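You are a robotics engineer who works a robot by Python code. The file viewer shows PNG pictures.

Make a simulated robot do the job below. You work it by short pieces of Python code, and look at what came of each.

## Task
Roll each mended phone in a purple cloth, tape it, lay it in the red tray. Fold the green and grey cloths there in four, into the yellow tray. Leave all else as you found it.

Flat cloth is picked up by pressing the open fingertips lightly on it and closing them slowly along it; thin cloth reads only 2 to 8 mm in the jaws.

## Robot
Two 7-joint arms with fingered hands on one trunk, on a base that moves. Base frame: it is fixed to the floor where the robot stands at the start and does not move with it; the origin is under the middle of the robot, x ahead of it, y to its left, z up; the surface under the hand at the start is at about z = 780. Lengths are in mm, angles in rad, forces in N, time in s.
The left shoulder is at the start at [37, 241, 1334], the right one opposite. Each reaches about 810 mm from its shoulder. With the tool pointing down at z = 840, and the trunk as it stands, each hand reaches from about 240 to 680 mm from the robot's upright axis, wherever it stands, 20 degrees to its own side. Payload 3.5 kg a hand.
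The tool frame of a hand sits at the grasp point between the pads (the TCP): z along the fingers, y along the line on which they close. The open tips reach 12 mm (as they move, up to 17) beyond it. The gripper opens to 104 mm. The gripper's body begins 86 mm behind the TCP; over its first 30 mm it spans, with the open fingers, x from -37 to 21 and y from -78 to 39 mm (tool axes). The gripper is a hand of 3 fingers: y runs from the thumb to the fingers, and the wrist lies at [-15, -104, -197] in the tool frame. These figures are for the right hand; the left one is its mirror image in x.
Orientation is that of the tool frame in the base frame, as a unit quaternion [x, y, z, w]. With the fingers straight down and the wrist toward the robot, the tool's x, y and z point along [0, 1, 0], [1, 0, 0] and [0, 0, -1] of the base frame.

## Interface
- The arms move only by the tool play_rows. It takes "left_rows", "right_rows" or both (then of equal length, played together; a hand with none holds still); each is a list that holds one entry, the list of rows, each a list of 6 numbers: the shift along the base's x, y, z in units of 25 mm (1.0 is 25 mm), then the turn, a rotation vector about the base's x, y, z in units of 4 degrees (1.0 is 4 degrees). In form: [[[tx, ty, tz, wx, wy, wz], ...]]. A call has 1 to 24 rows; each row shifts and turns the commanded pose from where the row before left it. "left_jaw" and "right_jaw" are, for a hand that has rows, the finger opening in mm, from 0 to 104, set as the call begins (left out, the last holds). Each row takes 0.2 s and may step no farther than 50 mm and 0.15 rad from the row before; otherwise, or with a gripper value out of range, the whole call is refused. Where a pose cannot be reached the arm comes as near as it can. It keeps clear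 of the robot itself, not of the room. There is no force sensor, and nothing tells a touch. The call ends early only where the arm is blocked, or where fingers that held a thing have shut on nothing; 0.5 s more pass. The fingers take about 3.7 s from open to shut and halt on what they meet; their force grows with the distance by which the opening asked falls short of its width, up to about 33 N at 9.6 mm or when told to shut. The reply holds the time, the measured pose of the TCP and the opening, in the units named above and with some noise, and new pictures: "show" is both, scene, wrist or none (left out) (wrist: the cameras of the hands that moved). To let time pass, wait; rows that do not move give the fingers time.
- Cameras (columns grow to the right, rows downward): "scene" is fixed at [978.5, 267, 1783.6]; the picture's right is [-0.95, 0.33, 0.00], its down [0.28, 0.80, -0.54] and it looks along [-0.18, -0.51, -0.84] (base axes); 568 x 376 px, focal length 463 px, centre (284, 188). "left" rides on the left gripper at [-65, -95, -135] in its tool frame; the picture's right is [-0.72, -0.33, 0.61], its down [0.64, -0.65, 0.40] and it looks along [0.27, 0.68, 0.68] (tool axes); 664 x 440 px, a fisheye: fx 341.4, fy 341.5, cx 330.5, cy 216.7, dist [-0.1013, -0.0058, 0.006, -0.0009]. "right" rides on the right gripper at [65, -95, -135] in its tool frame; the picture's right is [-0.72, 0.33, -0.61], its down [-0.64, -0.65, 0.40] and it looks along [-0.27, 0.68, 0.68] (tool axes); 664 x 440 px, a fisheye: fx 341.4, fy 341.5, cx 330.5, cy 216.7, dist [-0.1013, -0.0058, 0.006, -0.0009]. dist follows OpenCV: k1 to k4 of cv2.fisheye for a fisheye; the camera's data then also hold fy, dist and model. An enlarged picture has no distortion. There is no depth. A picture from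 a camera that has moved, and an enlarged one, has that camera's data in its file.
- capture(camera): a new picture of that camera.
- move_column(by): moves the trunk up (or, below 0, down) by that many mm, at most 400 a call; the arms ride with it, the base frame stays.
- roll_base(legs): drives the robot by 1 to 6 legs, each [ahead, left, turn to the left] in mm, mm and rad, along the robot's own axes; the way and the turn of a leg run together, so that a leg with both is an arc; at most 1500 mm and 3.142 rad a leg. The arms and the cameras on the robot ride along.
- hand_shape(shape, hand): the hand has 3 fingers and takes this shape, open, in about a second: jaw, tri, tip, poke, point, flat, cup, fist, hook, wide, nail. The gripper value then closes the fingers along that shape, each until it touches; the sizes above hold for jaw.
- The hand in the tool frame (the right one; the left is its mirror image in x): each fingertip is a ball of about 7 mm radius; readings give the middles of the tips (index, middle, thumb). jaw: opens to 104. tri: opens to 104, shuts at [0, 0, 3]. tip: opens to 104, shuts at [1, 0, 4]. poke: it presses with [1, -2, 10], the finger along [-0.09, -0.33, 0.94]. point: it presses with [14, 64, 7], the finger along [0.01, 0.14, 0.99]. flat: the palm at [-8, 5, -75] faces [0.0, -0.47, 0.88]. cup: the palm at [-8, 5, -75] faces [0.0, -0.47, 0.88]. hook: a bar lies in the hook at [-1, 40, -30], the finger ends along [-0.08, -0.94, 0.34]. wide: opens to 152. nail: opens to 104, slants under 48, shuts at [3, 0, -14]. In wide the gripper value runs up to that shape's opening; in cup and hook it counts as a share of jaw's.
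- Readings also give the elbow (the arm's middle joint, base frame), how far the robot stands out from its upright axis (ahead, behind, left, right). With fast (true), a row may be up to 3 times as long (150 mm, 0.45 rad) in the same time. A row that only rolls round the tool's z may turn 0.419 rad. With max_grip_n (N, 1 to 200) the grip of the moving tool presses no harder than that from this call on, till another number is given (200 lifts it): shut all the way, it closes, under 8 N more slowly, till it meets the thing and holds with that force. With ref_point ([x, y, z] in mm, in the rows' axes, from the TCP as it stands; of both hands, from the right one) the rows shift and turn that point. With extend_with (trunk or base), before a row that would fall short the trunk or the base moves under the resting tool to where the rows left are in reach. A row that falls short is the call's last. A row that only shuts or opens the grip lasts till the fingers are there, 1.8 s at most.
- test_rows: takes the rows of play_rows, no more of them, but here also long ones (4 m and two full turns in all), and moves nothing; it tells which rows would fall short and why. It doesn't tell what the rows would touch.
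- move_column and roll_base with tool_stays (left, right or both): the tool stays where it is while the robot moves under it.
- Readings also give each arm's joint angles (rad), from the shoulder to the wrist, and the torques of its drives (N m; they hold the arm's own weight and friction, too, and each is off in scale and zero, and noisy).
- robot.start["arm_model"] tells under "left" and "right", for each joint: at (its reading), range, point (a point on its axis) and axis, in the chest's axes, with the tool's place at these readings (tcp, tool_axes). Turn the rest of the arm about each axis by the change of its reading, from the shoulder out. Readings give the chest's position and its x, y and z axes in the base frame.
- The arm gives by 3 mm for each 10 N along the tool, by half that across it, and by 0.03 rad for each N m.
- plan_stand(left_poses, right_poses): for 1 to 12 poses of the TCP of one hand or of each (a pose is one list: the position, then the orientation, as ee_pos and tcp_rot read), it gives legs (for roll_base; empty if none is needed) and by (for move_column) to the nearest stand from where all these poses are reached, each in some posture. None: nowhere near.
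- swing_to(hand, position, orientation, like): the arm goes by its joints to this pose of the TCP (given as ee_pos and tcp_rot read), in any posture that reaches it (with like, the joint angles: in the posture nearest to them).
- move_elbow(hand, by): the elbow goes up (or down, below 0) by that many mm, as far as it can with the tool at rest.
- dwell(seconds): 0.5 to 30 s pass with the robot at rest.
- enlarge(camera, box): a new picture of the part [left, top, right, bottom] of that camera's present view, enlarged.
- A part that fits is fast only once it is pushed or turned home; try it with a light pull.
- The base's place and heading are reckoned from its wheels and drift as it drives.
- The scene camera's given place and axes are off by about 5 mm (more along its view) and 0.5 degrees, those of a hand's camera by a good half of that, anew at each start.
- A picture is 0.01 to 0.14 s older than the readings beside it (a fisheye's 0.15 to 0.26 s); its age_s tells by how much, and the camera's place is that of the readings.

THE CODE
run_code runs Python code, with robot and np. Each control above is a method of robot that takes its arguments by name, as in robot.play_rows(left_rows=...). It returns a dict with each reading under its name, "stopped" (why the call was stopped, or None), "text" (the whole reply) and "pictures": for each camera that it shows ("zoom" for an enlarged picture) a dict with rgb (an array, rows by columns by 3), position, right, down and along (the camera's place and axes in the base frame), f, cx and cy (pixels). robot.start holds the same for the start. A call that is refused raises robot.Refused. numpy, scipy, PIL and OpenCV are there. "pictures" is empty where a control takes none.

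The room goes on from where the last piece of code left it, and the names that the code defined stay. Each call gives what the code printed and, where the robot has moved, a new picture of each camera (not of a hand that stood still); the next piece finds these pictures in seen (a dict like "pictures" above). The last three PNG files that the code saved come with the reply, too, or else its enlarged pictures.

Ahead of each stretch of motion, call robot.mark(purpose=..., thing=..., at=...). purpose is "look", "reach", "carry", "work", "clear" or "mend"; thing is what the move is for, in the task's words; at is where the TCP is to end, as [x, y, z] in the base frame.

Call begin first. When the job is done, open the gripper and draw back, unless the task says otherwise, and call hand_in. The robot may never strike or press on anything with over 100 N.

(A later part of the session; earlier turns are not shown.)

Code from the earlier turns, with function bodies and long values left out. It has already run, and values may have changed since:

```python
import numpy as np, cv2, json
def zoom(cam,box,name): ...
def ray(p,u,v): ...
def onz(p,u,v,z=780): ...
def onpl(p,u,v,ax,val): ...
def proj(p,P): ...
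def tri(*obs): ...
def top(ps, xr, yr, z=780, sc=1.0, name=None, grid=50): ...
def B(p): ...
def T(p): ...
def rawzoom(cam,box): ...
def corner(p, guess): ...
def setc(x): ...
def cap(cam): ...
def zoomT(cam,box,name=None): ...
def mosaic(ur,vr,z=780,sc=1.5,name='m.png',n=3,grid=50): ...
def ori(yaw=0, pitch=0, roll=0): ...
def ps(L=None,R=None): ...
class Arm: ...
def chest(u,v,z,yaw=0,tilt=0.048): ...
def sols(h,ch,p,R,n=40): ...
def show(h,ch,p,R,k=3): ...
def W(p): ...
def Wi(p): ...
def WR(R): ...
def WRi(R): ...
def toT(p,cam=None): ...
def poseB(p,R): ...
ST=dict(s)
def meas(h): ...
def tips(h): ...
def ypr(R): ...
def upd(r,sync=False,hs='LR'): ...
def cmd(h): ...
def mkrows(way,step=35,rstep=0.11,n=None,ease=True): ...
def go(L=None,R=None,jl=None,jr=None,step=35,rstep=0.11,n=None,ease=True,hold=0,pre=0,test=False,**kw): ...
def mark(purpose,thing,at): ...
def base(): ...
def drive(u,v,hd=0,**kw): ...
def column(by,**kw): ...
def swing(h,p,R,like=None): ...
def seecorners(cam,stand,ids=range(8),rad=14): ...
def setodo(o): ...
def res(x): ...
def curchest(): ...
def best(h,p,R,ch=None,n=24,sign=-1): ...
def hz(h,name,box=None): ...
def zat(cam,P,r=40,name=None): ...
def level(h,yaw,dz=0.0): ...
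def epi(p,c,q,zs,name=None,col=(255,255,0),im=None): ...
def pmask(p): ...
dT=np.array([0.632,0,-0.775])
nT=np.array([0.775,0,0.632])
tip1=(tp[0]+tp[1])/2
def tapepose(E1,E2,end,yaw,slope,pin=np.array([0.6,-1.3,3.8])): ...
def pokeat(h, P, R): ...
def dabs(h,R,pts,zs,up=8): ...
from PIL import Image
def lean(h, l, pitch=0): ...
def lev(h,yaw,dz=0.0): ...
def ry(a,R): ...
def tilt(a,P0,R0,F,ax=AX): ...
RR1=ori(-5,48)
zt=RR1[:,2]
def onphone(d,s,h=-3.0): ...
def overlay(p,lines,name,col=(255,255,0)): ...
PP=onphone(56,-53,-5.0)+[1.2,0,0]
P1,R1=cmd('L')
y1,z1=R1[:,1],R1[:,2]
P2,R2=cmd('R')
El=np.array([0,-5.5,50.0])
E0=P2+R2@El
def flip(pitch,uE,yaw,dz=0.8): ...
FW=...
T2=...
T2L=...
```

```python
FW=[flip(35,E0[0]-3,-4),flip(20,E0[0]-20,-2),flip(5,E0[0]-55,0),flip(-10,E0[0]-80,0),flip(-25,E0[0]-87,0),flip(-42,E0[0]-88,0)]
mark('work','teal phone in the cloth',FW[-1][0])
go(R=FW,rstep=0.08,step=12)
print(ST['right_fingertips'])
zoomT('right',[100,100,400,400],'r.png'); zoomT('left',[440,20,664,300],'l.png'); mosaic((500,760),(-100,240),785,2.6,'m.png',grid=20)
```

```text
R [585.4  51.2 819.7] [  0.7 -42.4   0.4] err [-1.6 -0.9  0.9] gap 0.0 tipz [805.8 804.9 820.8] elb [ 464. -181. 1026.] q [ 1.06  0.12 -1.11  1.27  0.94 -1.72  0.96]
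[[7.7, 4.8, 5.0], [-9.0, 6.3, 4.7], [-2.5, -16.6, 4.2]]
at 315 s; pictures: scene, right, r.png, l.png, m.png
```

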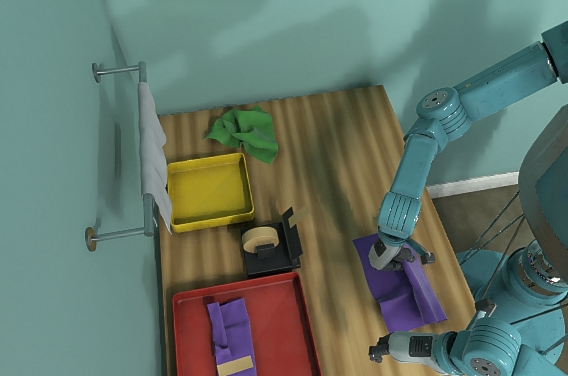

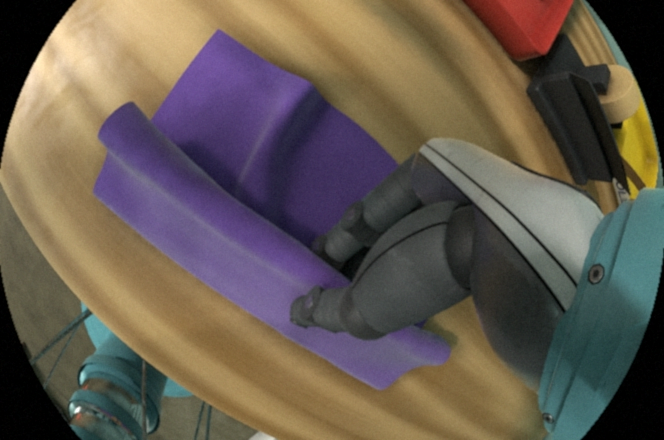

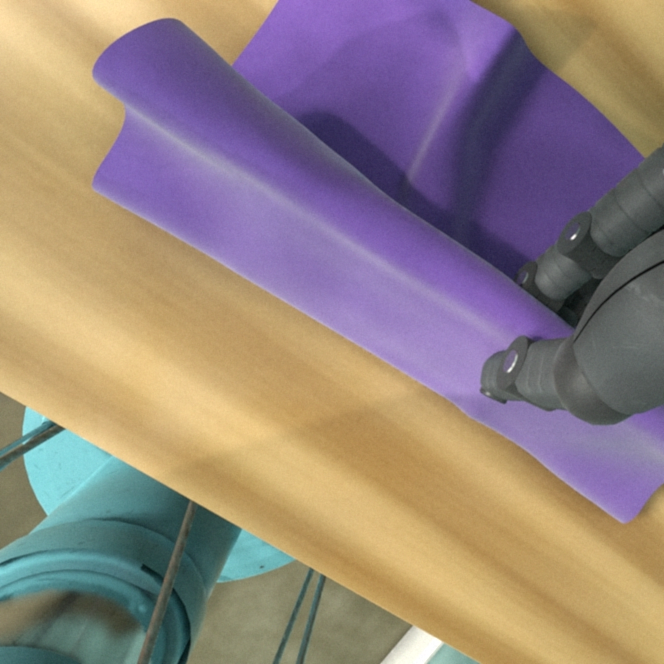

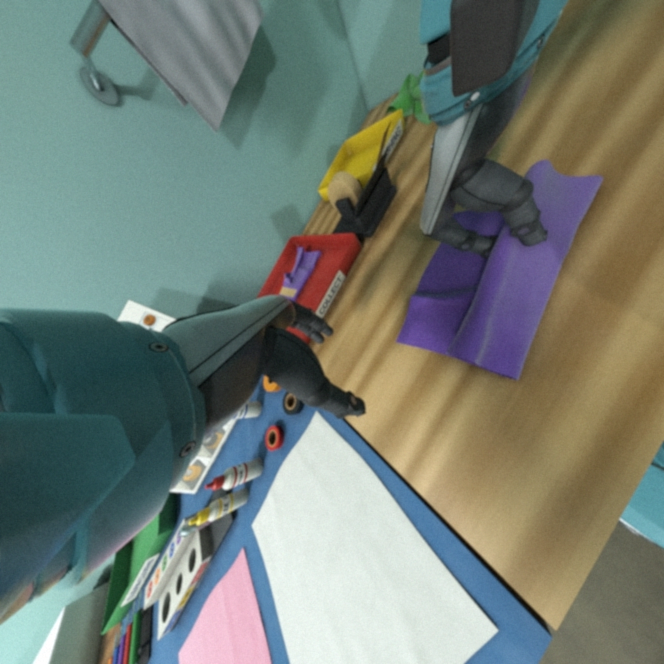

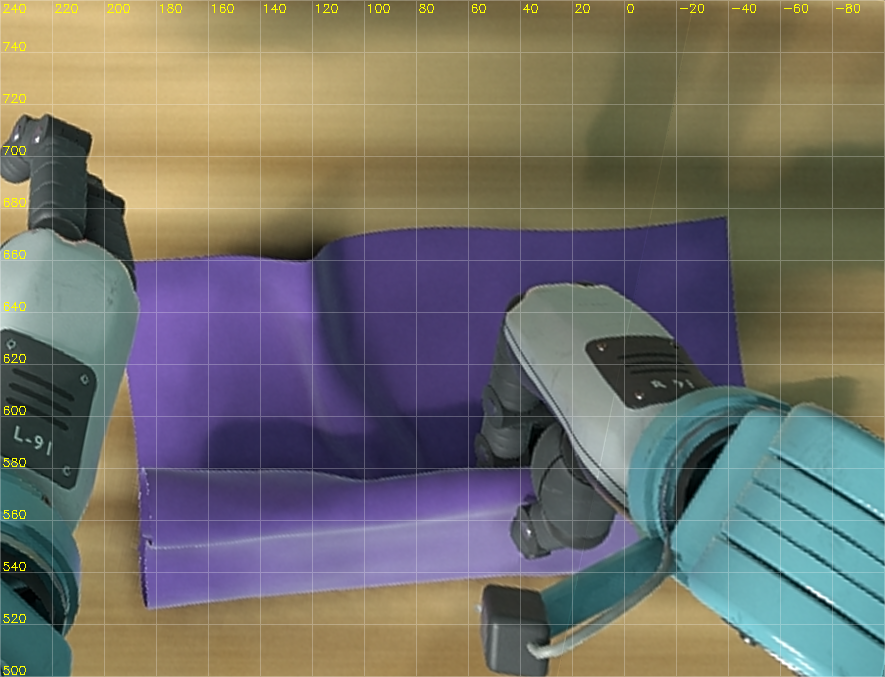

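```python
P3,R3=cmd('R')
mark('clear','teal phone in the cloth',(660,20,850))
go(R=[(P3+[12,0,-7],R3),(P3+[30,0,-13],R3),(P3+[52,0,-8],R3),(P3+[66,-20,22],ry(-14,R3))],jr=24,step=13,pre=3)
zoomT('right',[60,60,400,400],'r.png'); zoomT('left',[440,20,664,300],'l.png'); mosaic((500,760),(-100,240),785,2.6,'m.png',grid=20)
```

```text
R [651.4  31.4 841.1] [  0.2 -27.9   0.2] err [-1.5 -0.7  0.3] gap 23.1 tipz [821.9 821.1 840.4] elb [ 473. -199. 1042.] q [ 1.12  0.18 -1.11  1.32  0.8  -1.62  0.95]
at 319 s; pictures: scene, right, r.png, l.png, m.png
```

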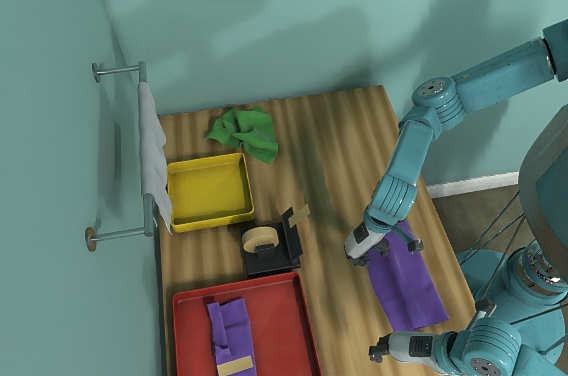

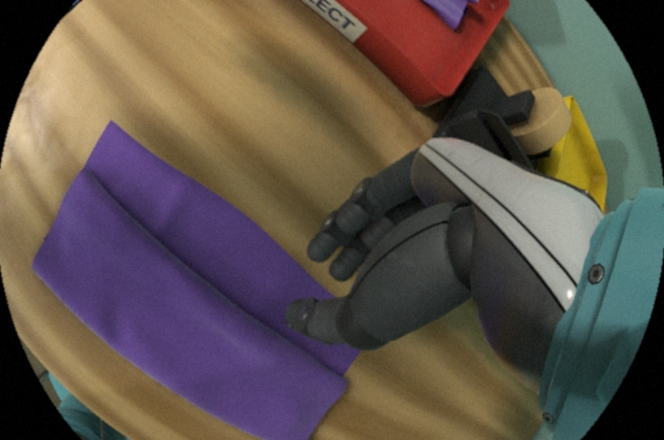

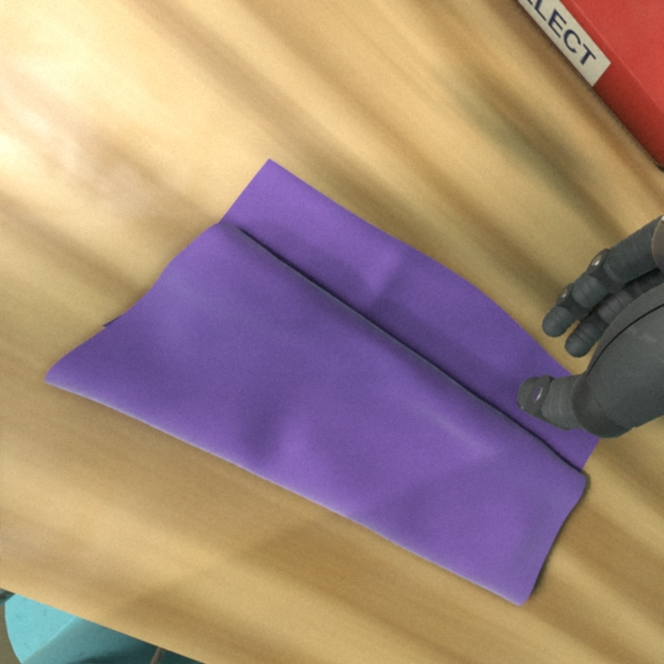

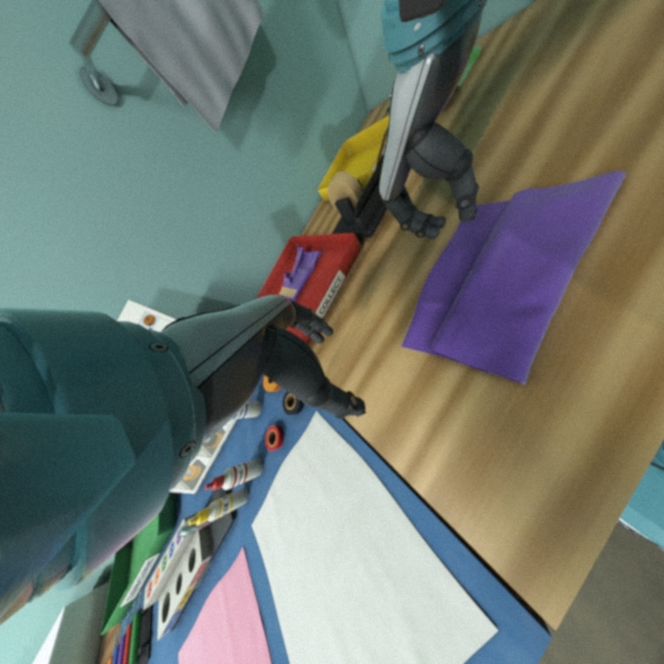

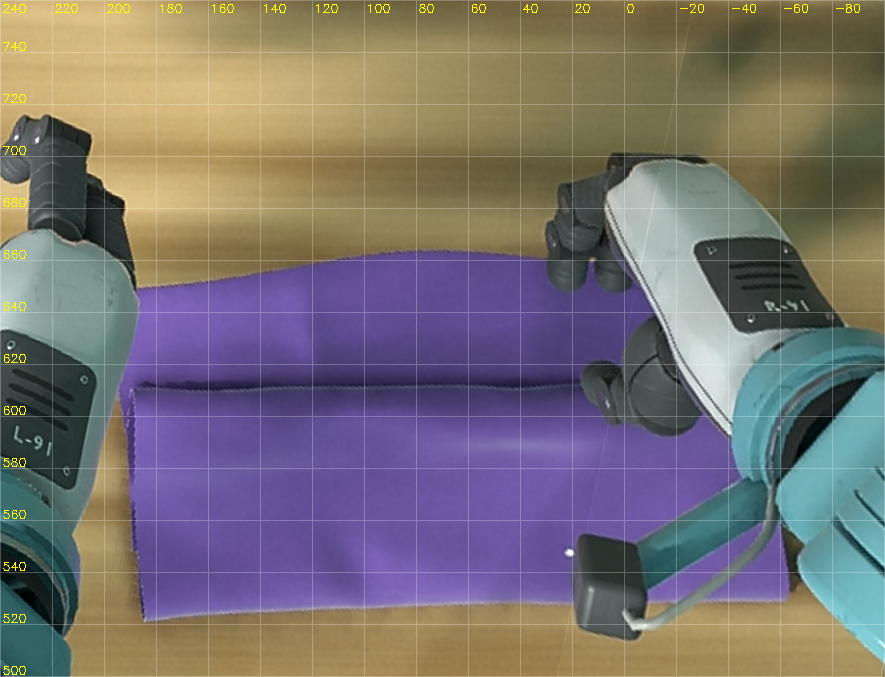

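```python
mark('reach','tail corners of purple cloth',(638,-28,791))
RW=[((650,-10,850),ori(40,-10)),((640,-30,840),ori(100,0)),((638,-28,812),ori(130,1))]
LW=[((655,225,865),ori(-60,-4)),((635,185,840),ori(-105,0)),((627,170,812),ori(-130,1))]
if go(L=LW,R=RW,test=True):
    go(L=LW,R=RW,jl=37,jr=37,rstep=.135)
    a=zoomT('left',[270,170,500,400]);b=zoomT('right',[160,170,390,400])
    top([a],(580,690),(120,230),782,6,'l.png',10);top([b],(590,700),(-90,20),782,6,'r.png',10)
    mosaic((500,760),(-100,240),782,2.6,'m.png',grid=20)
    print(tips('L').round(1),tips('R').round(1))
```

```text
23 rows: every row is in reach
L [625.8 169.9 812.6] [-129.7    1.2    0.1] err [-1.2 -0.1  0.6] gap 36.6 tipz [802.2 802.1 802.2] elb [ 464.  379. 1040.] q [ 1.09  0.31 -1.05  1.04  1.59 -1.59 -1.69]
R [636.6 -28.9 812.2] [130.1   1.1   0. ] err [-1.4 -0.9  0.2] gap 34.8 tipz [801.6 801.9 801.7] elb [ 474. -231. 1056.] q [ 1.17  0.29 -1.16  0.94  1.68 -1.55 -1.74]
[[605.5 154.  809.2]
 [618.1 142.1 809.1]
 [642.5 189.6 809.2]] [[616.  -14.  808.6]
 [628.   -1.8 808.9]
 [653.6 -50.  808.7]]
at 323 s; pictures: scene, right, left, l.png, r.png, m.png
```

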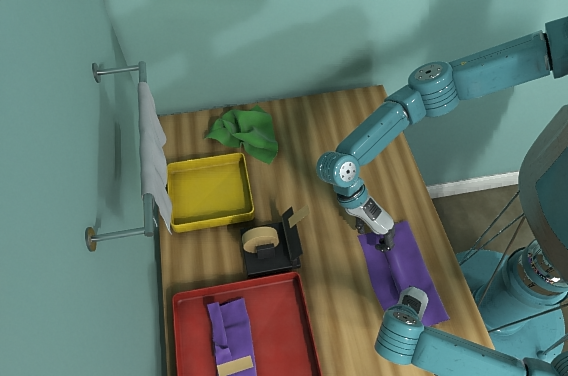

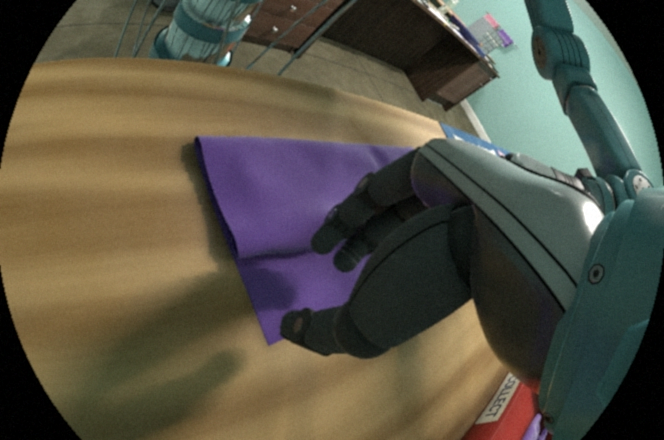

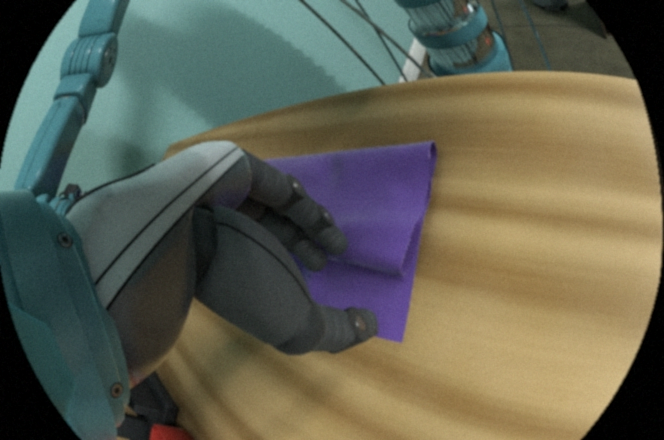

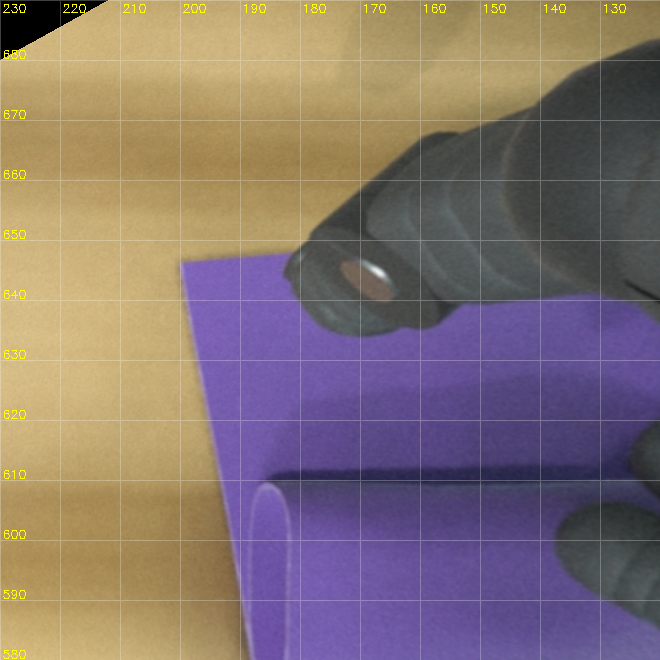

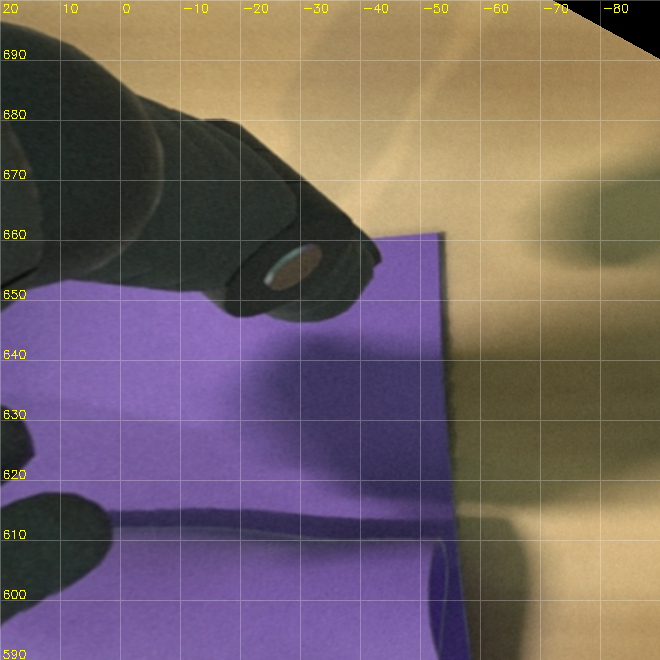

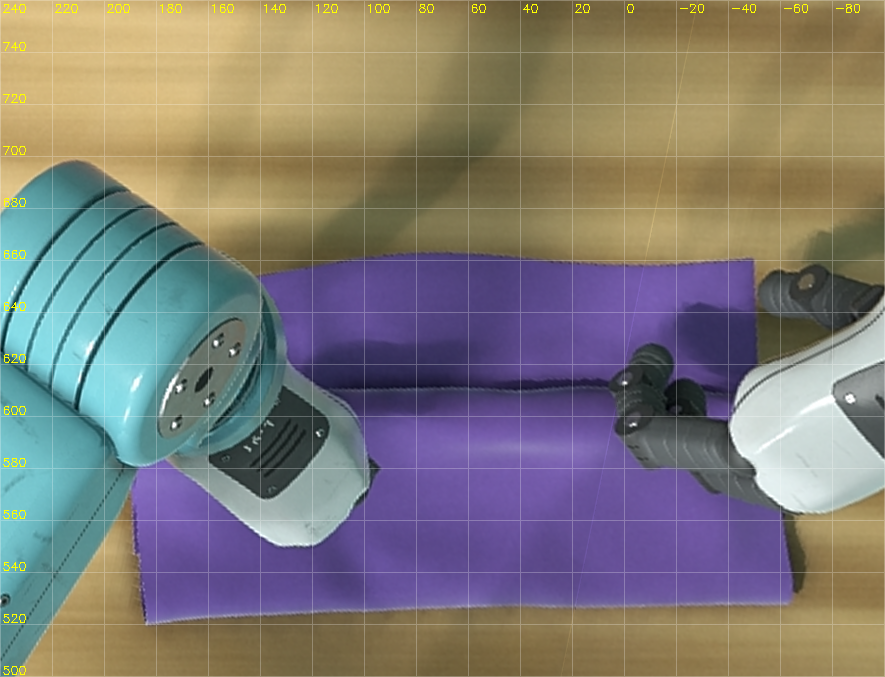

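```python
def dirv(y): return np.array([np.cos(np.radians(y)),np.sin(np.radians(y)),0])
pL=np.array([627.7,171.5,789.9]);pR=np.array([639.6,-25.2,789.9])
go(L=[(pL+[0,0,8],level('L',-122,0.3)),(pL,None)],R=[(pR+[0,0,8],level('R',130,0.3)),(pR,None)],n=5)
print(tips('L').round(1),tips('R').round(1))
go(L=[(pL+9*dirv(-122),None)],R=[(pR+9*dirv(130),None)],jl=0,jr=0,n=7,ease=False,hold=3,max_grip_n=20)
print(ST['left_fingertips'],ST['right_fingertips'])
a=hz('L','l.png',[250,180,450,380]);b=hz('R','r.png',[210,180,410,380])
```

```text
L [626.9 171.  793. ] [-121.9    1.7    0.1] err [-0.8 -0.5  3.1] gap 36.9 tipz [782.8 782.7 782.3] elb [ 454.  386. 1029.] q [ 1.04  0.33 -1.02  1.04  1.57 -1.5  -1.62]
R [638.4 -25.8 792.9] [130.    0.9  -0.1] err [-1.2 -0.6  3. ] gap 35.1 tipz [782.2 782.5 782.5] elb [ 474. -218. 1051.] q [ 1.15  0.25 -1.17  0.85  1.66 -1.53 -1.8 ]
[[608.9 152.5 789.8]
 [623.  142.5 789.7]
 [640.7 192.8 789.3]] [[617.8 -10.9 789.2]
 [629.8   1.3 789.5]
 [655.4 -47.  789.5]]
L [622.2 162.9 793.1] [-121.9    1.7    0. ] err [-0.7 -1.   3.2] gap 0.0 tipz [782.9 783.1 781.3] elb [ 453.  385. 1026.] q [ 1.03  0.33 -1.02  1.07  1.57 -1.49 -1.59]
R [632.7 -19.  792.6] [130.    1.4  -0.3] err [-1.1 -0.7  2.7] gap 0.0 tipz [783.6 781.5 782.6] elb [ 473. -220. 1047.] q [ 1.14  0.25 -1.16  0.89  1.66 -1.52 -1.77]
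[[-5.6, 1.9, 3.3], [12.3, -0.5, 3.0], [0.3, -9.9, 4.5]] [[6.6, -3.4, 1.9], [-12.2, 0.5, 4.2], [-1.9, -5.2, 2.9]]
at 327 s; pictures: scene, right, left, l.png, r.png
```

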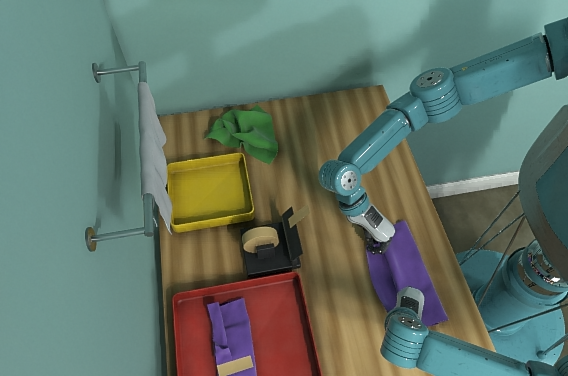

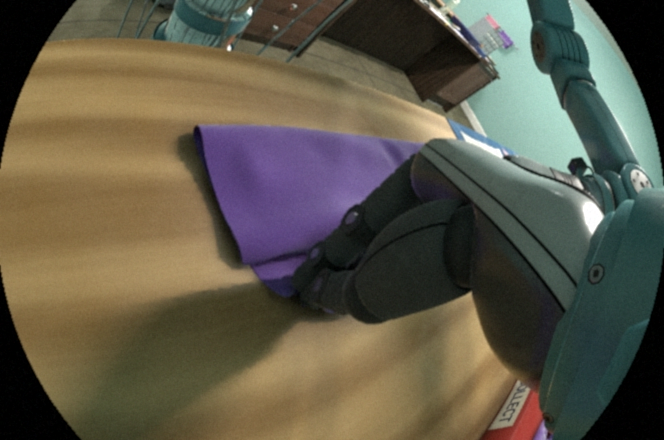

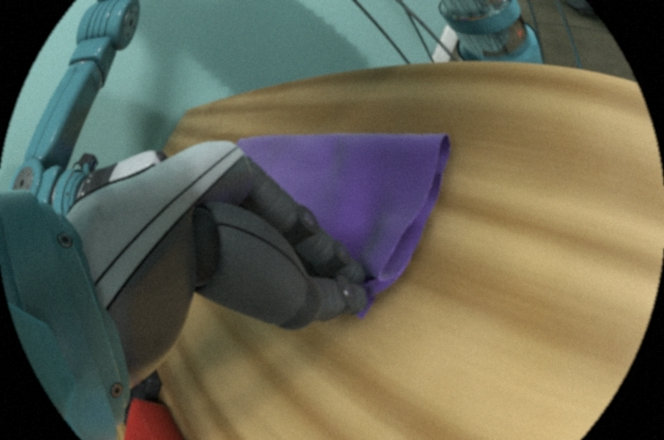

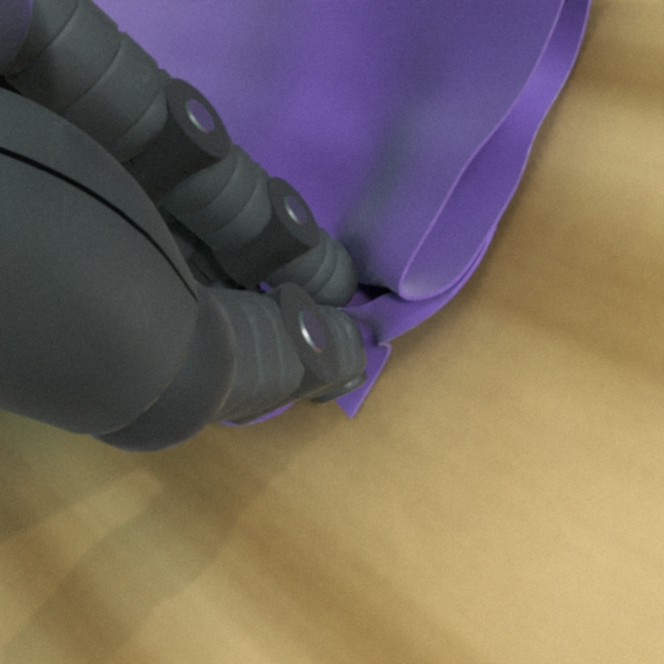

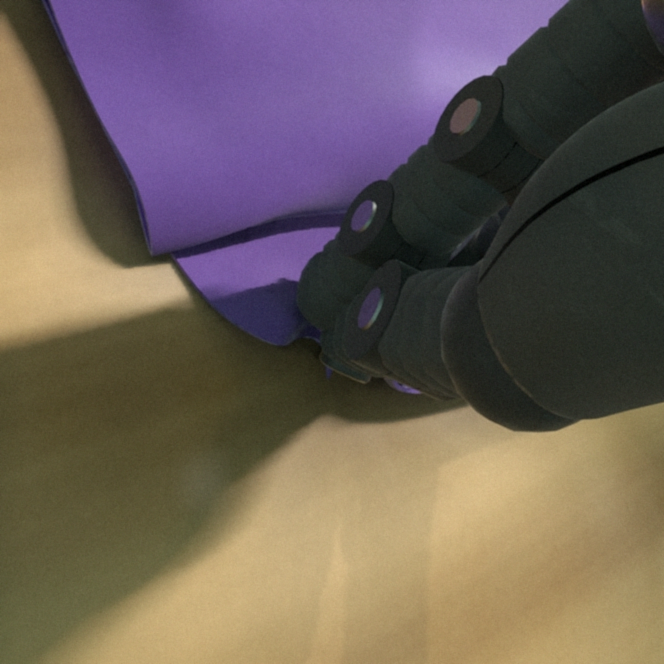

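```python
mark('work','tail of purple cloth',(570,-22,808))
go(L=[((622,164,805),None),((604,166,820),ry(-14,ori(-135,0)))],R=[((631,-19,806),None),((608,-21,824),ry(-14,ori(140,0)))],step=10,rstep=0.08)
print(ST['left_fingertips'],ST['right_fingertips'])
a=hz('L','l.png',[230,120,490,380]);b=hz('R','r.png',[170,120,430,380])
zat('scene',(600,72,800),130,'z.png')
```

```text
L [603.  165.7 820.1] [-134.1   -9.9   10. ] err [-1.  -0.3  0.1] gap 0.0 tipz [808.4 809.9 811.2] elb [ 440.  427. 1032.] q [ 1.03  0.48 -1.11  1.51  1.44 -1.43 -1.56]
R [606.6 -21.9 824.6] [139.2 -10.8  -9.4] err [-1.4 -0.9  0.6] gap 0.0 tipz [815.1 814.6 817. ] elb [ 455. -283. 1053.] q [ 1.13  0.47 -1.23  1.47  1.52 -1.42 -1.62]
[[-6.0, 0.9, 3.6], [6.6, 0.3, 4.4], [-0.5, -10.4, 3.7]] [[7.1, -2.3, 1.8], [-12.9, 1.6, 4.9], [-2.0, -2.5, 1.4]]
at 330 s; pictures: scene, right, left, l.png, r.png, z.png
```

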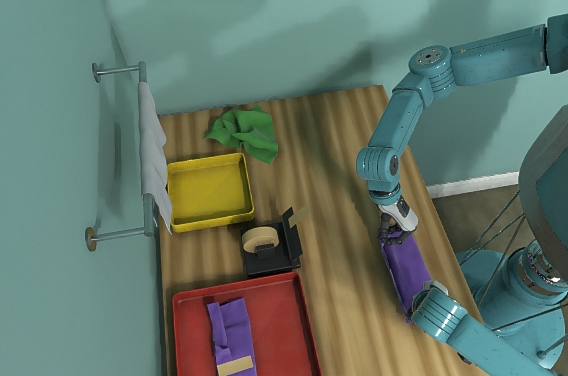

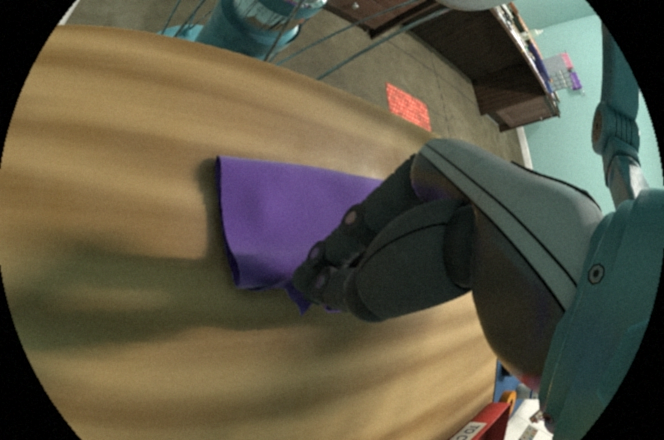

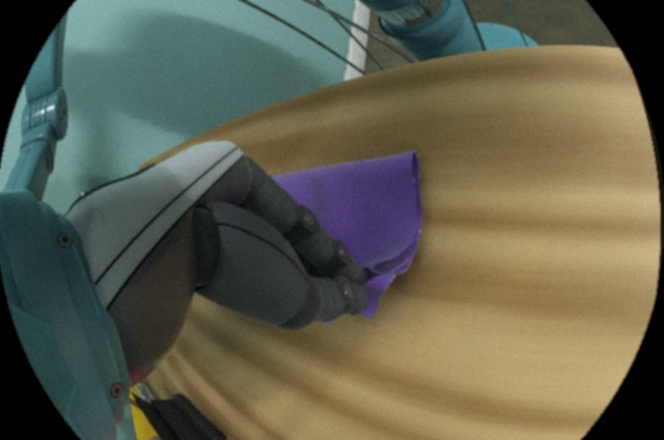

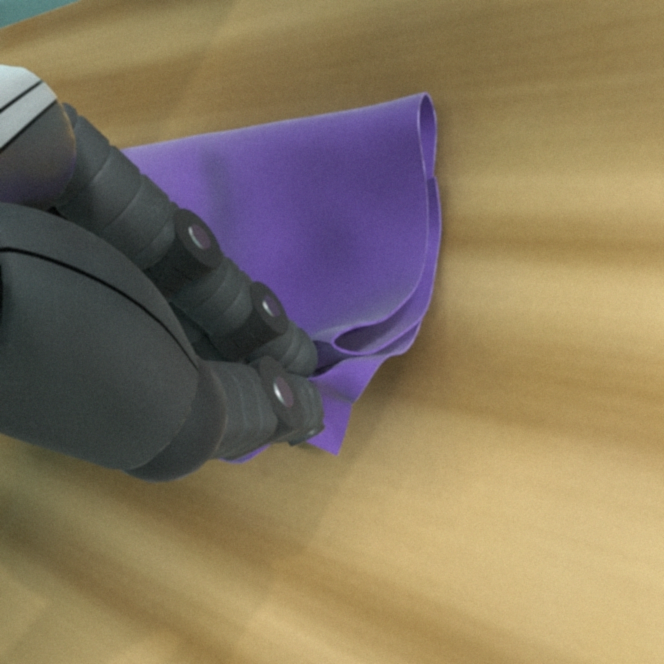

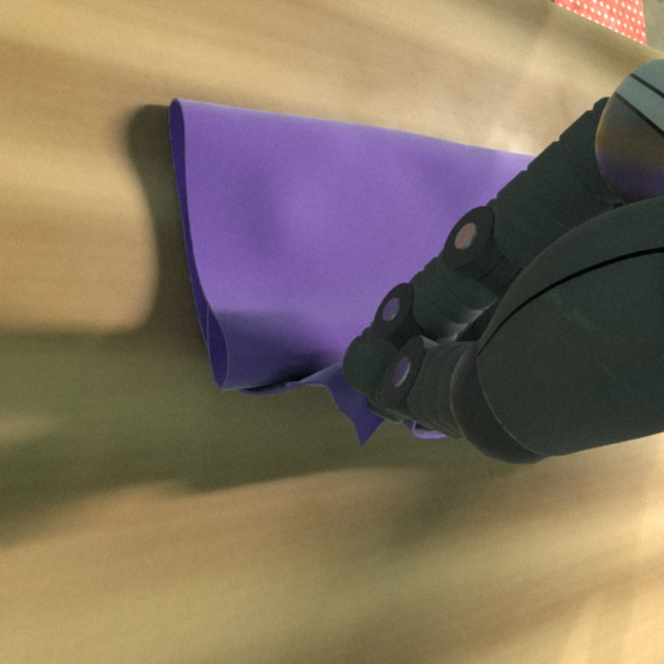

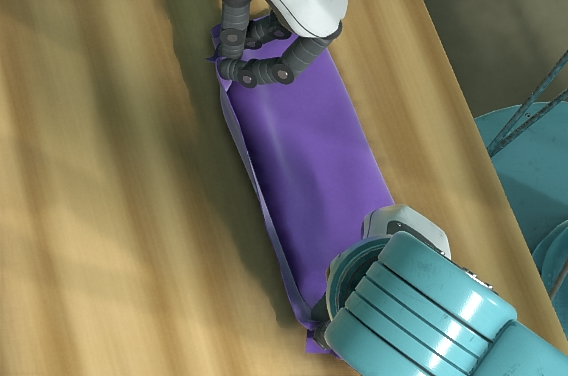

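```python
LW=[((586,168,818),ry(-28,ori(-155,0))),((570,170,808),ry(-40,ori(-174,0)))]
RW=[((586,-23,822),ry(-28,ori(157,0))),((568,-25,809),ry(-40,ori(174,0)))]
if go(L=LW,R=RW,test=True):
    go(L=LW,R=RW,step=10,rstep=0.09)
    print(ST['left_fingertips'],ST['right_fingertips'])
    a=hz('L','l.png',[230,120,490,380]);b=hz('R','r.png',[170,120,430,380])
    mosaic((460,700),(-100,240),790,2.6,'m.png',grid=20)
```

```text
9 rows: every row is in reach
L [569.7 169.6 808.3] [-172.2  -39.5    5. ] err [-0.3 -0.4  0.3] gap 0.0 tipz [798.4 798.7 804.9] elb [ 440.  432. 1036.] q [ 1.07  0.5  -1.41  1.91  0.96 -1.52 -1.71]
R [566.9 -25.7 809.3] [172.1 -39.8  -5.4] err [-1.1 -0.7  0.3] gap 0.0 tipz [802.8 796.9 801. ] elb [ 450. -292. 1053.] q [ 1.15  0.51 -1.51  1.92  1.   -1.46 -1.66]
[[-5.4, 0.3, 3.1], [6.9, -0.2, 4.2], [-0.6, -11.1, 4.4]] [[5.6, -2.8, 1.2], [-13.7, 3.1, 5.8], [-1.4, 0.6, 1.3]]
at 332 s; pictures: scene, right, left, l.png, r.png, m.png
```

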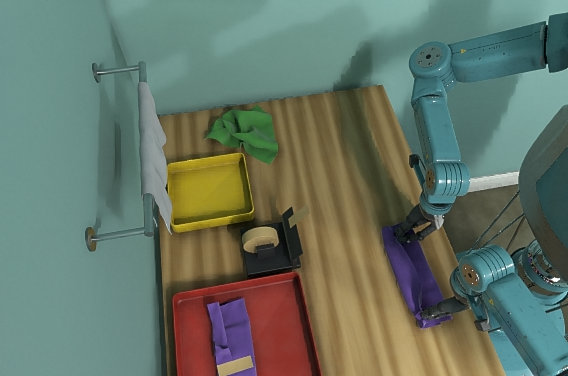

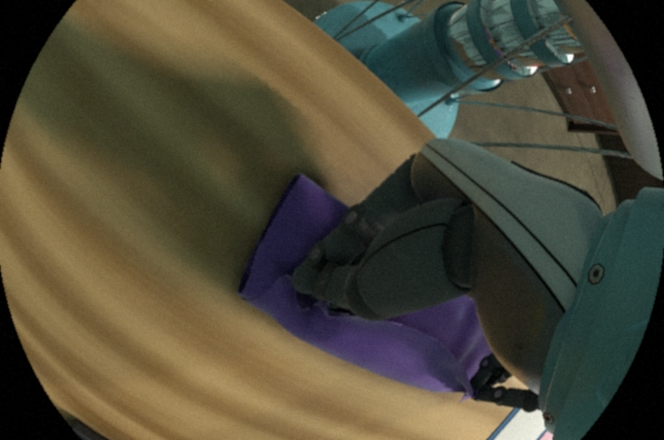

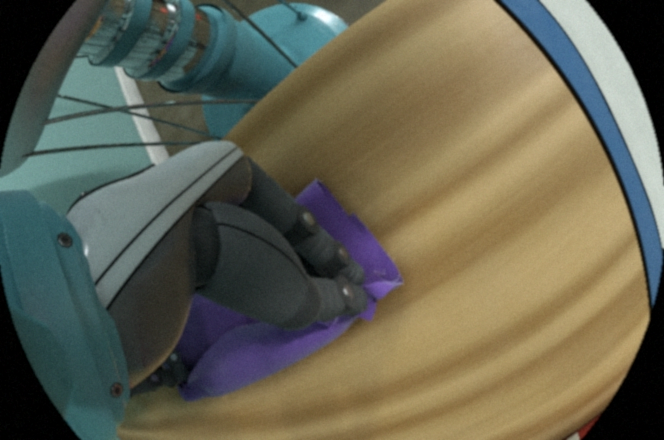

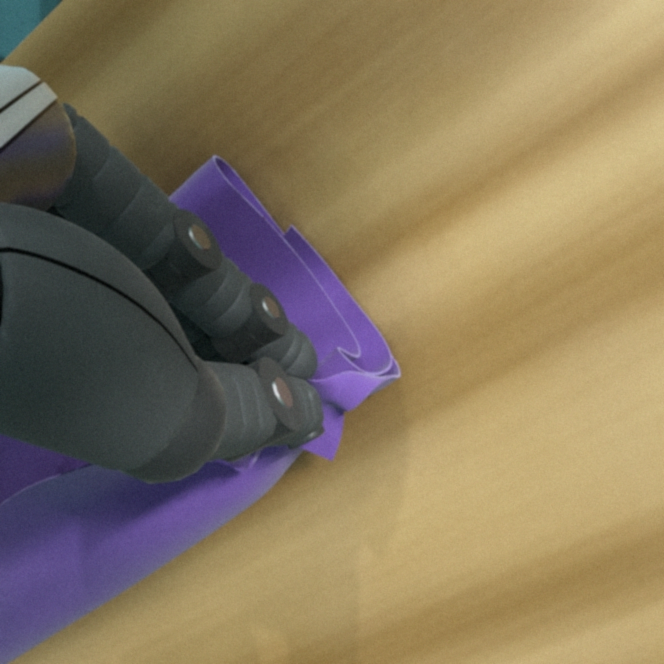

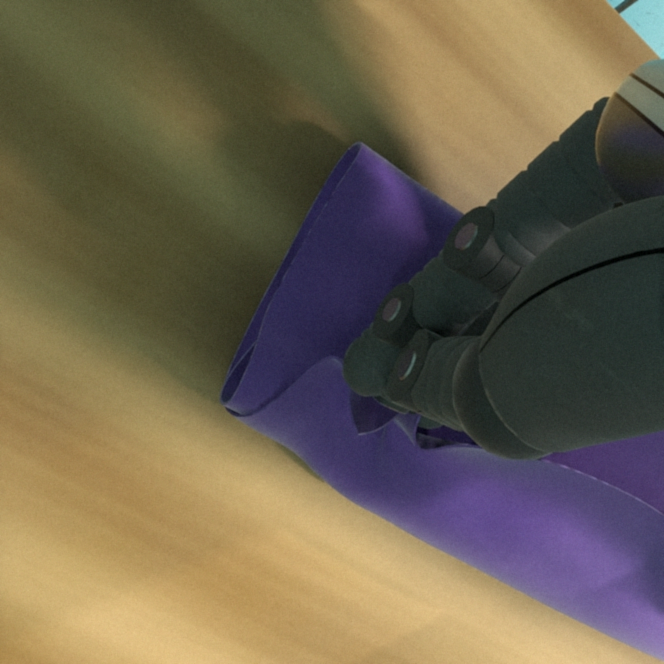

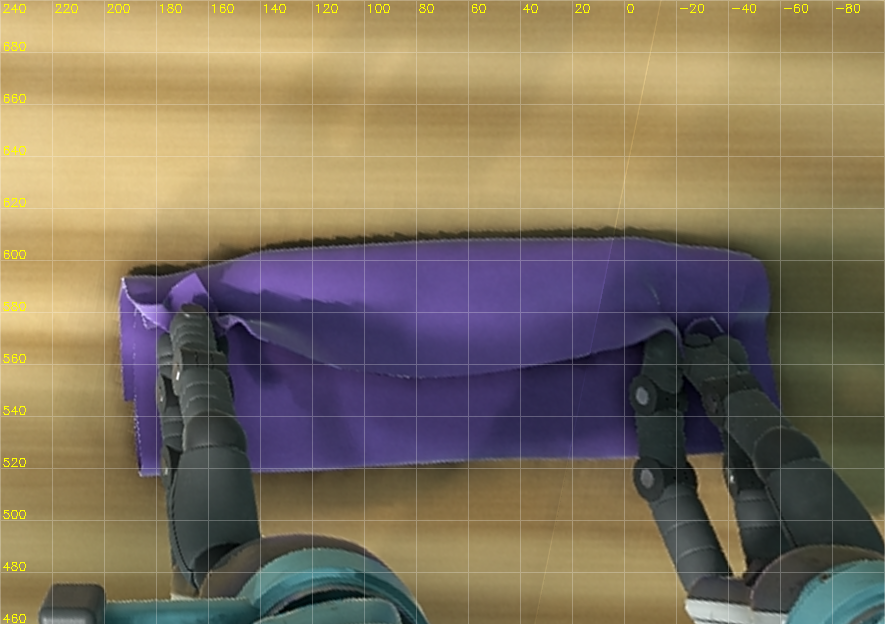

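```python
go(L=[((563,171,807),None)],R=[((561,-26,808),None)],n=2)
mark('clear','tail of purple cloth',(570,-80,860))
LW=[((546,188,813),None),((545,225,852),ry(-20,ori(-150,0)))]
RW=[((544,-43,815),None),((548,-78,856),ry(-20,ori(150,0)))]
if go(L=LW,R=RW,test=True):
    go(L=LW,R=RW,jl=30,jr=30,step=14,pre=5)
    mosaic((460,700),(-100,240),790,2.6,'m.png',grid=20)
    pl=cap('left');pr=cap('right');Image.fromarray(np.vstack([pl['rgb'],pr['rgb']])).save('h.png')
```

```text
L [562.3 170.2 806.8] [-172.2  -39.4    5.1] err [-0.7 -0.8 -0.2] gap 0.0 tipz [796.9 797.2 803.4] elb [ 438.  434. 1035.] q [ 1.06  0.51 -1.42  1.93  0.95 -1.52 -1.69]
R [559.8 -26.7 807.9] [172.2 -39.7  -5.3] err [-1.2 -0.7 -0.1] gap 0.0 tipz [801.4 795.5 799.6] elb [ 448. -295. 1051.] q [ 1.14  0.52 -1.52  1.94  0.99 -1.46 -1.64]
8 rows: every row is in reach
L [544.  224.5 851.7] [-148.4  -16.9   10.2] err [-1.  -0.5 -0.3] gap 30.6 tipz [833.7 837.1 848.2] elb [ 410.  494. 1057.] q [ 1.03  0.74 -1.16  1.92  1.45 -1.5  -1.61]
R [546.6 -78.6 856.6] [148.5 -17.4 -10.4] err [-1.4 -0.6  0.6] gap 30.0 tipz [838.2 841.5 853.9] elb [ 421. -354. 1075.] q [ 1.13  0.74 -1.27  1.92  1.49 -1.44 -1.59]
at 337 s; pictures: scene, right, left, m.png, h.png
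```

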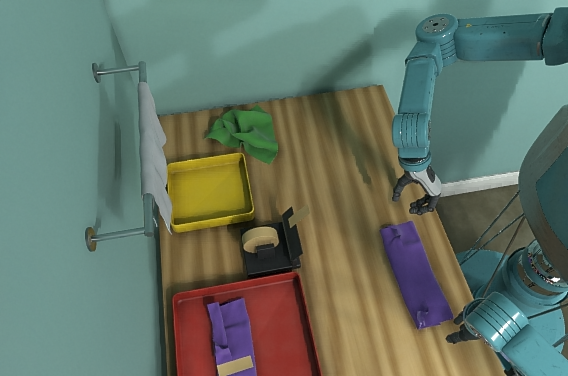

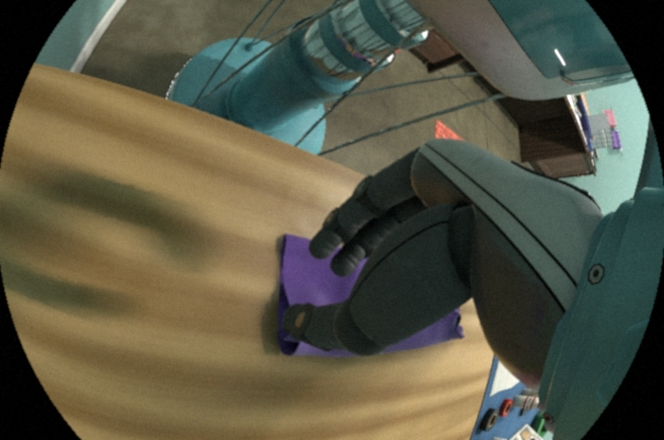

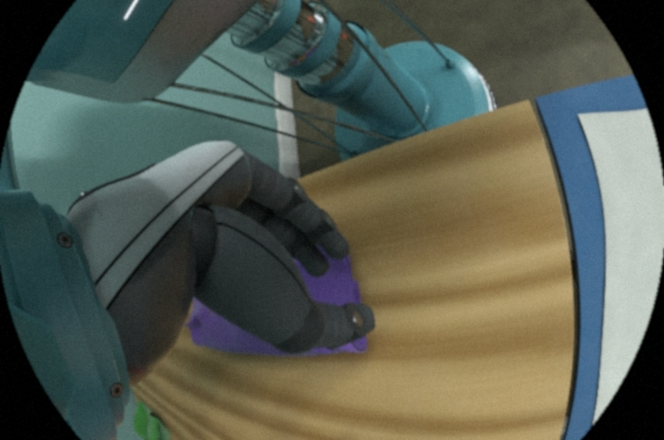

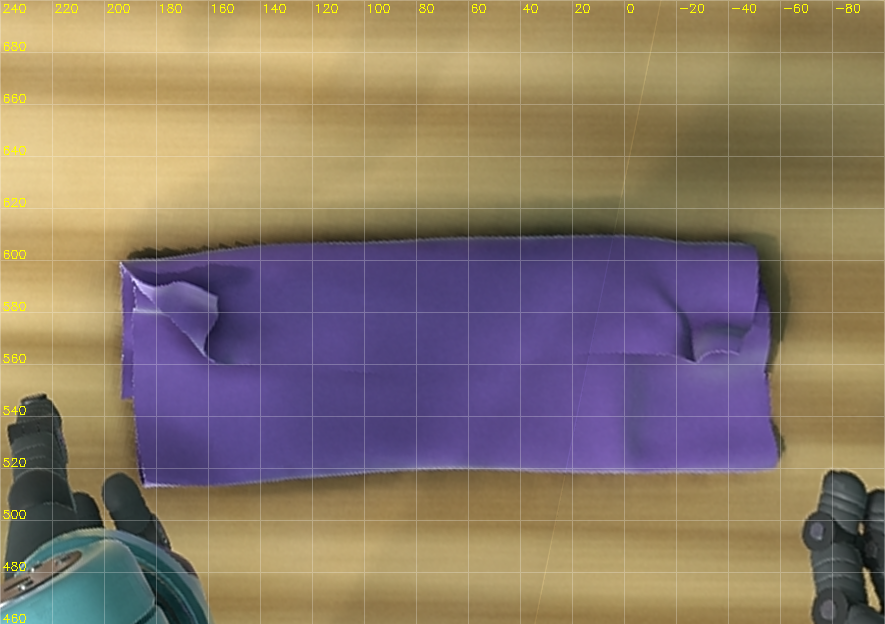

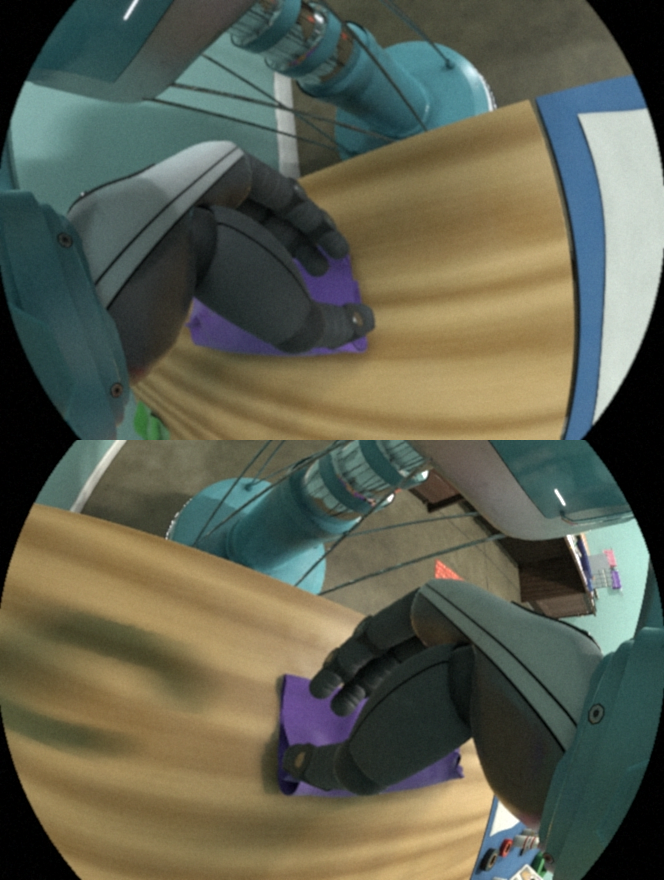

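```python
print(tip1,dT,nT)
print(go(R=[((600,-79,900),ori(60,10)),((640,-79,920),ori(0,39)),((545,66,850),ori(0,42)),((520,66,815),ori(0,42))],test=True))
z=zat('scene',(795,-79,885),45,'z.png')
```

```text
[779.2  -29.05 902.5 ] [ 0.632  0.    -0.775] [0.775 0.    0.632]
34 rows: every row is in reach
True
at 337 s; pictures: scene, z.png
```

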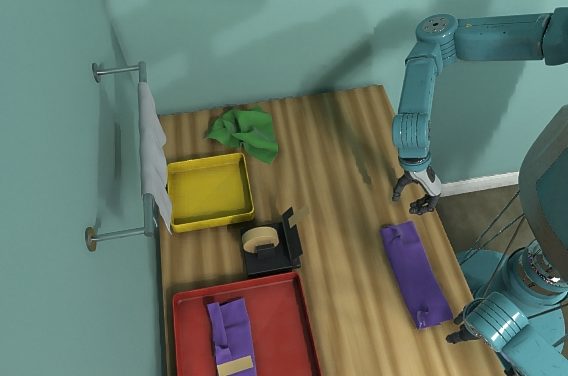

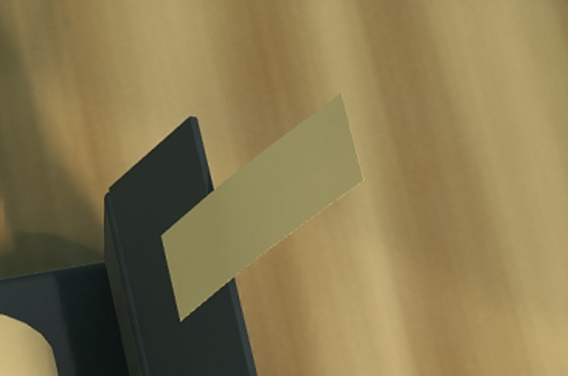

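```python
mark('reach','tape strip',(784.6,-79.3,896.6))
upd(robot.hand_shape(shape='tip',hand='right'),hs='R'); upd(robot.hand_shape(shape='poke',hand='left'),hs='L')
tip2=np.array([778.8,-79.3,903.]); G2=tip2+8*dT+nT-[0,0,0.8]
RW=[((600,-80,900),ori(85,5)),((690,-80,940),ori(15,28)),(G2-38*dT,ori(0,39))]
LW=[((560,222,860),ori(-115,-5)),((580,215,860),ori(-88,5)),((583,210,860),ori(-80,8))]
if go(L=LW,R=RW,test=True):
    go(L=LW,R=RW,jr=24,rstep=.135)
    print(ST['right_fingertips'])
    b=zoomT('right',[220,170,400,350],'r.png')
    c1=np.array([[0,12,0],[0,-12,0]])
    overlay(b,[[tip2+c1[0]+49*dT,tip2+c1[0],tip2+c1[1],tip2+c1[1]+49*dT]],'r.png')
```

```text
R [546.5 -78.8 856.3] [148.7 -17.5 -10.3] err [-1.5 -0.8  0.3] gap 103.5 tipz [829.1 893.2 865.2] elb [ 421. -354. 1075.] q [ 1.13  0.74 -1.27  1.92  1.49 -1.44 -1.59]
L [544.2 224.7 851.8] [-148.6  -17.    10.3] err [-0.8 -0.3 -0.2] gap 0.0 tipz [837.8 886.  879.8] elb [ 410.  494. 1057.] q [ 1.03  0.74 -1.16  1.92  1.45 -1.5  -1.61]
27 rows: every row is in reach
L [582.6 209.6 860.2] [-80.    7.8   0.1] err [-0.4 -0.4  0.2] gap 0.0 tipz [850.6 899.  892.3] elb [ 362.  523. 1040.] q [ 0.81  0.86 -0.93  1.86  1.52 -1.   -0.73]
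R [759.3 -79.5 926.5] [-0.  38.9 -0.1] err [-1.3 -0.2  0.4] gap 24.6 tipz [928.  953.4 904.4] elb [ 358. -285.  956.] q [ 0.6   0.46 -0.75  1.86 -0.38 -0.98  1.02]
[[0.1, 19.0, 4.4], [-8.4, -4.2, -47.0], [-0.1, -20.5, 2.8]]
at 345 s; pictures: scene, right, left, r.png
```

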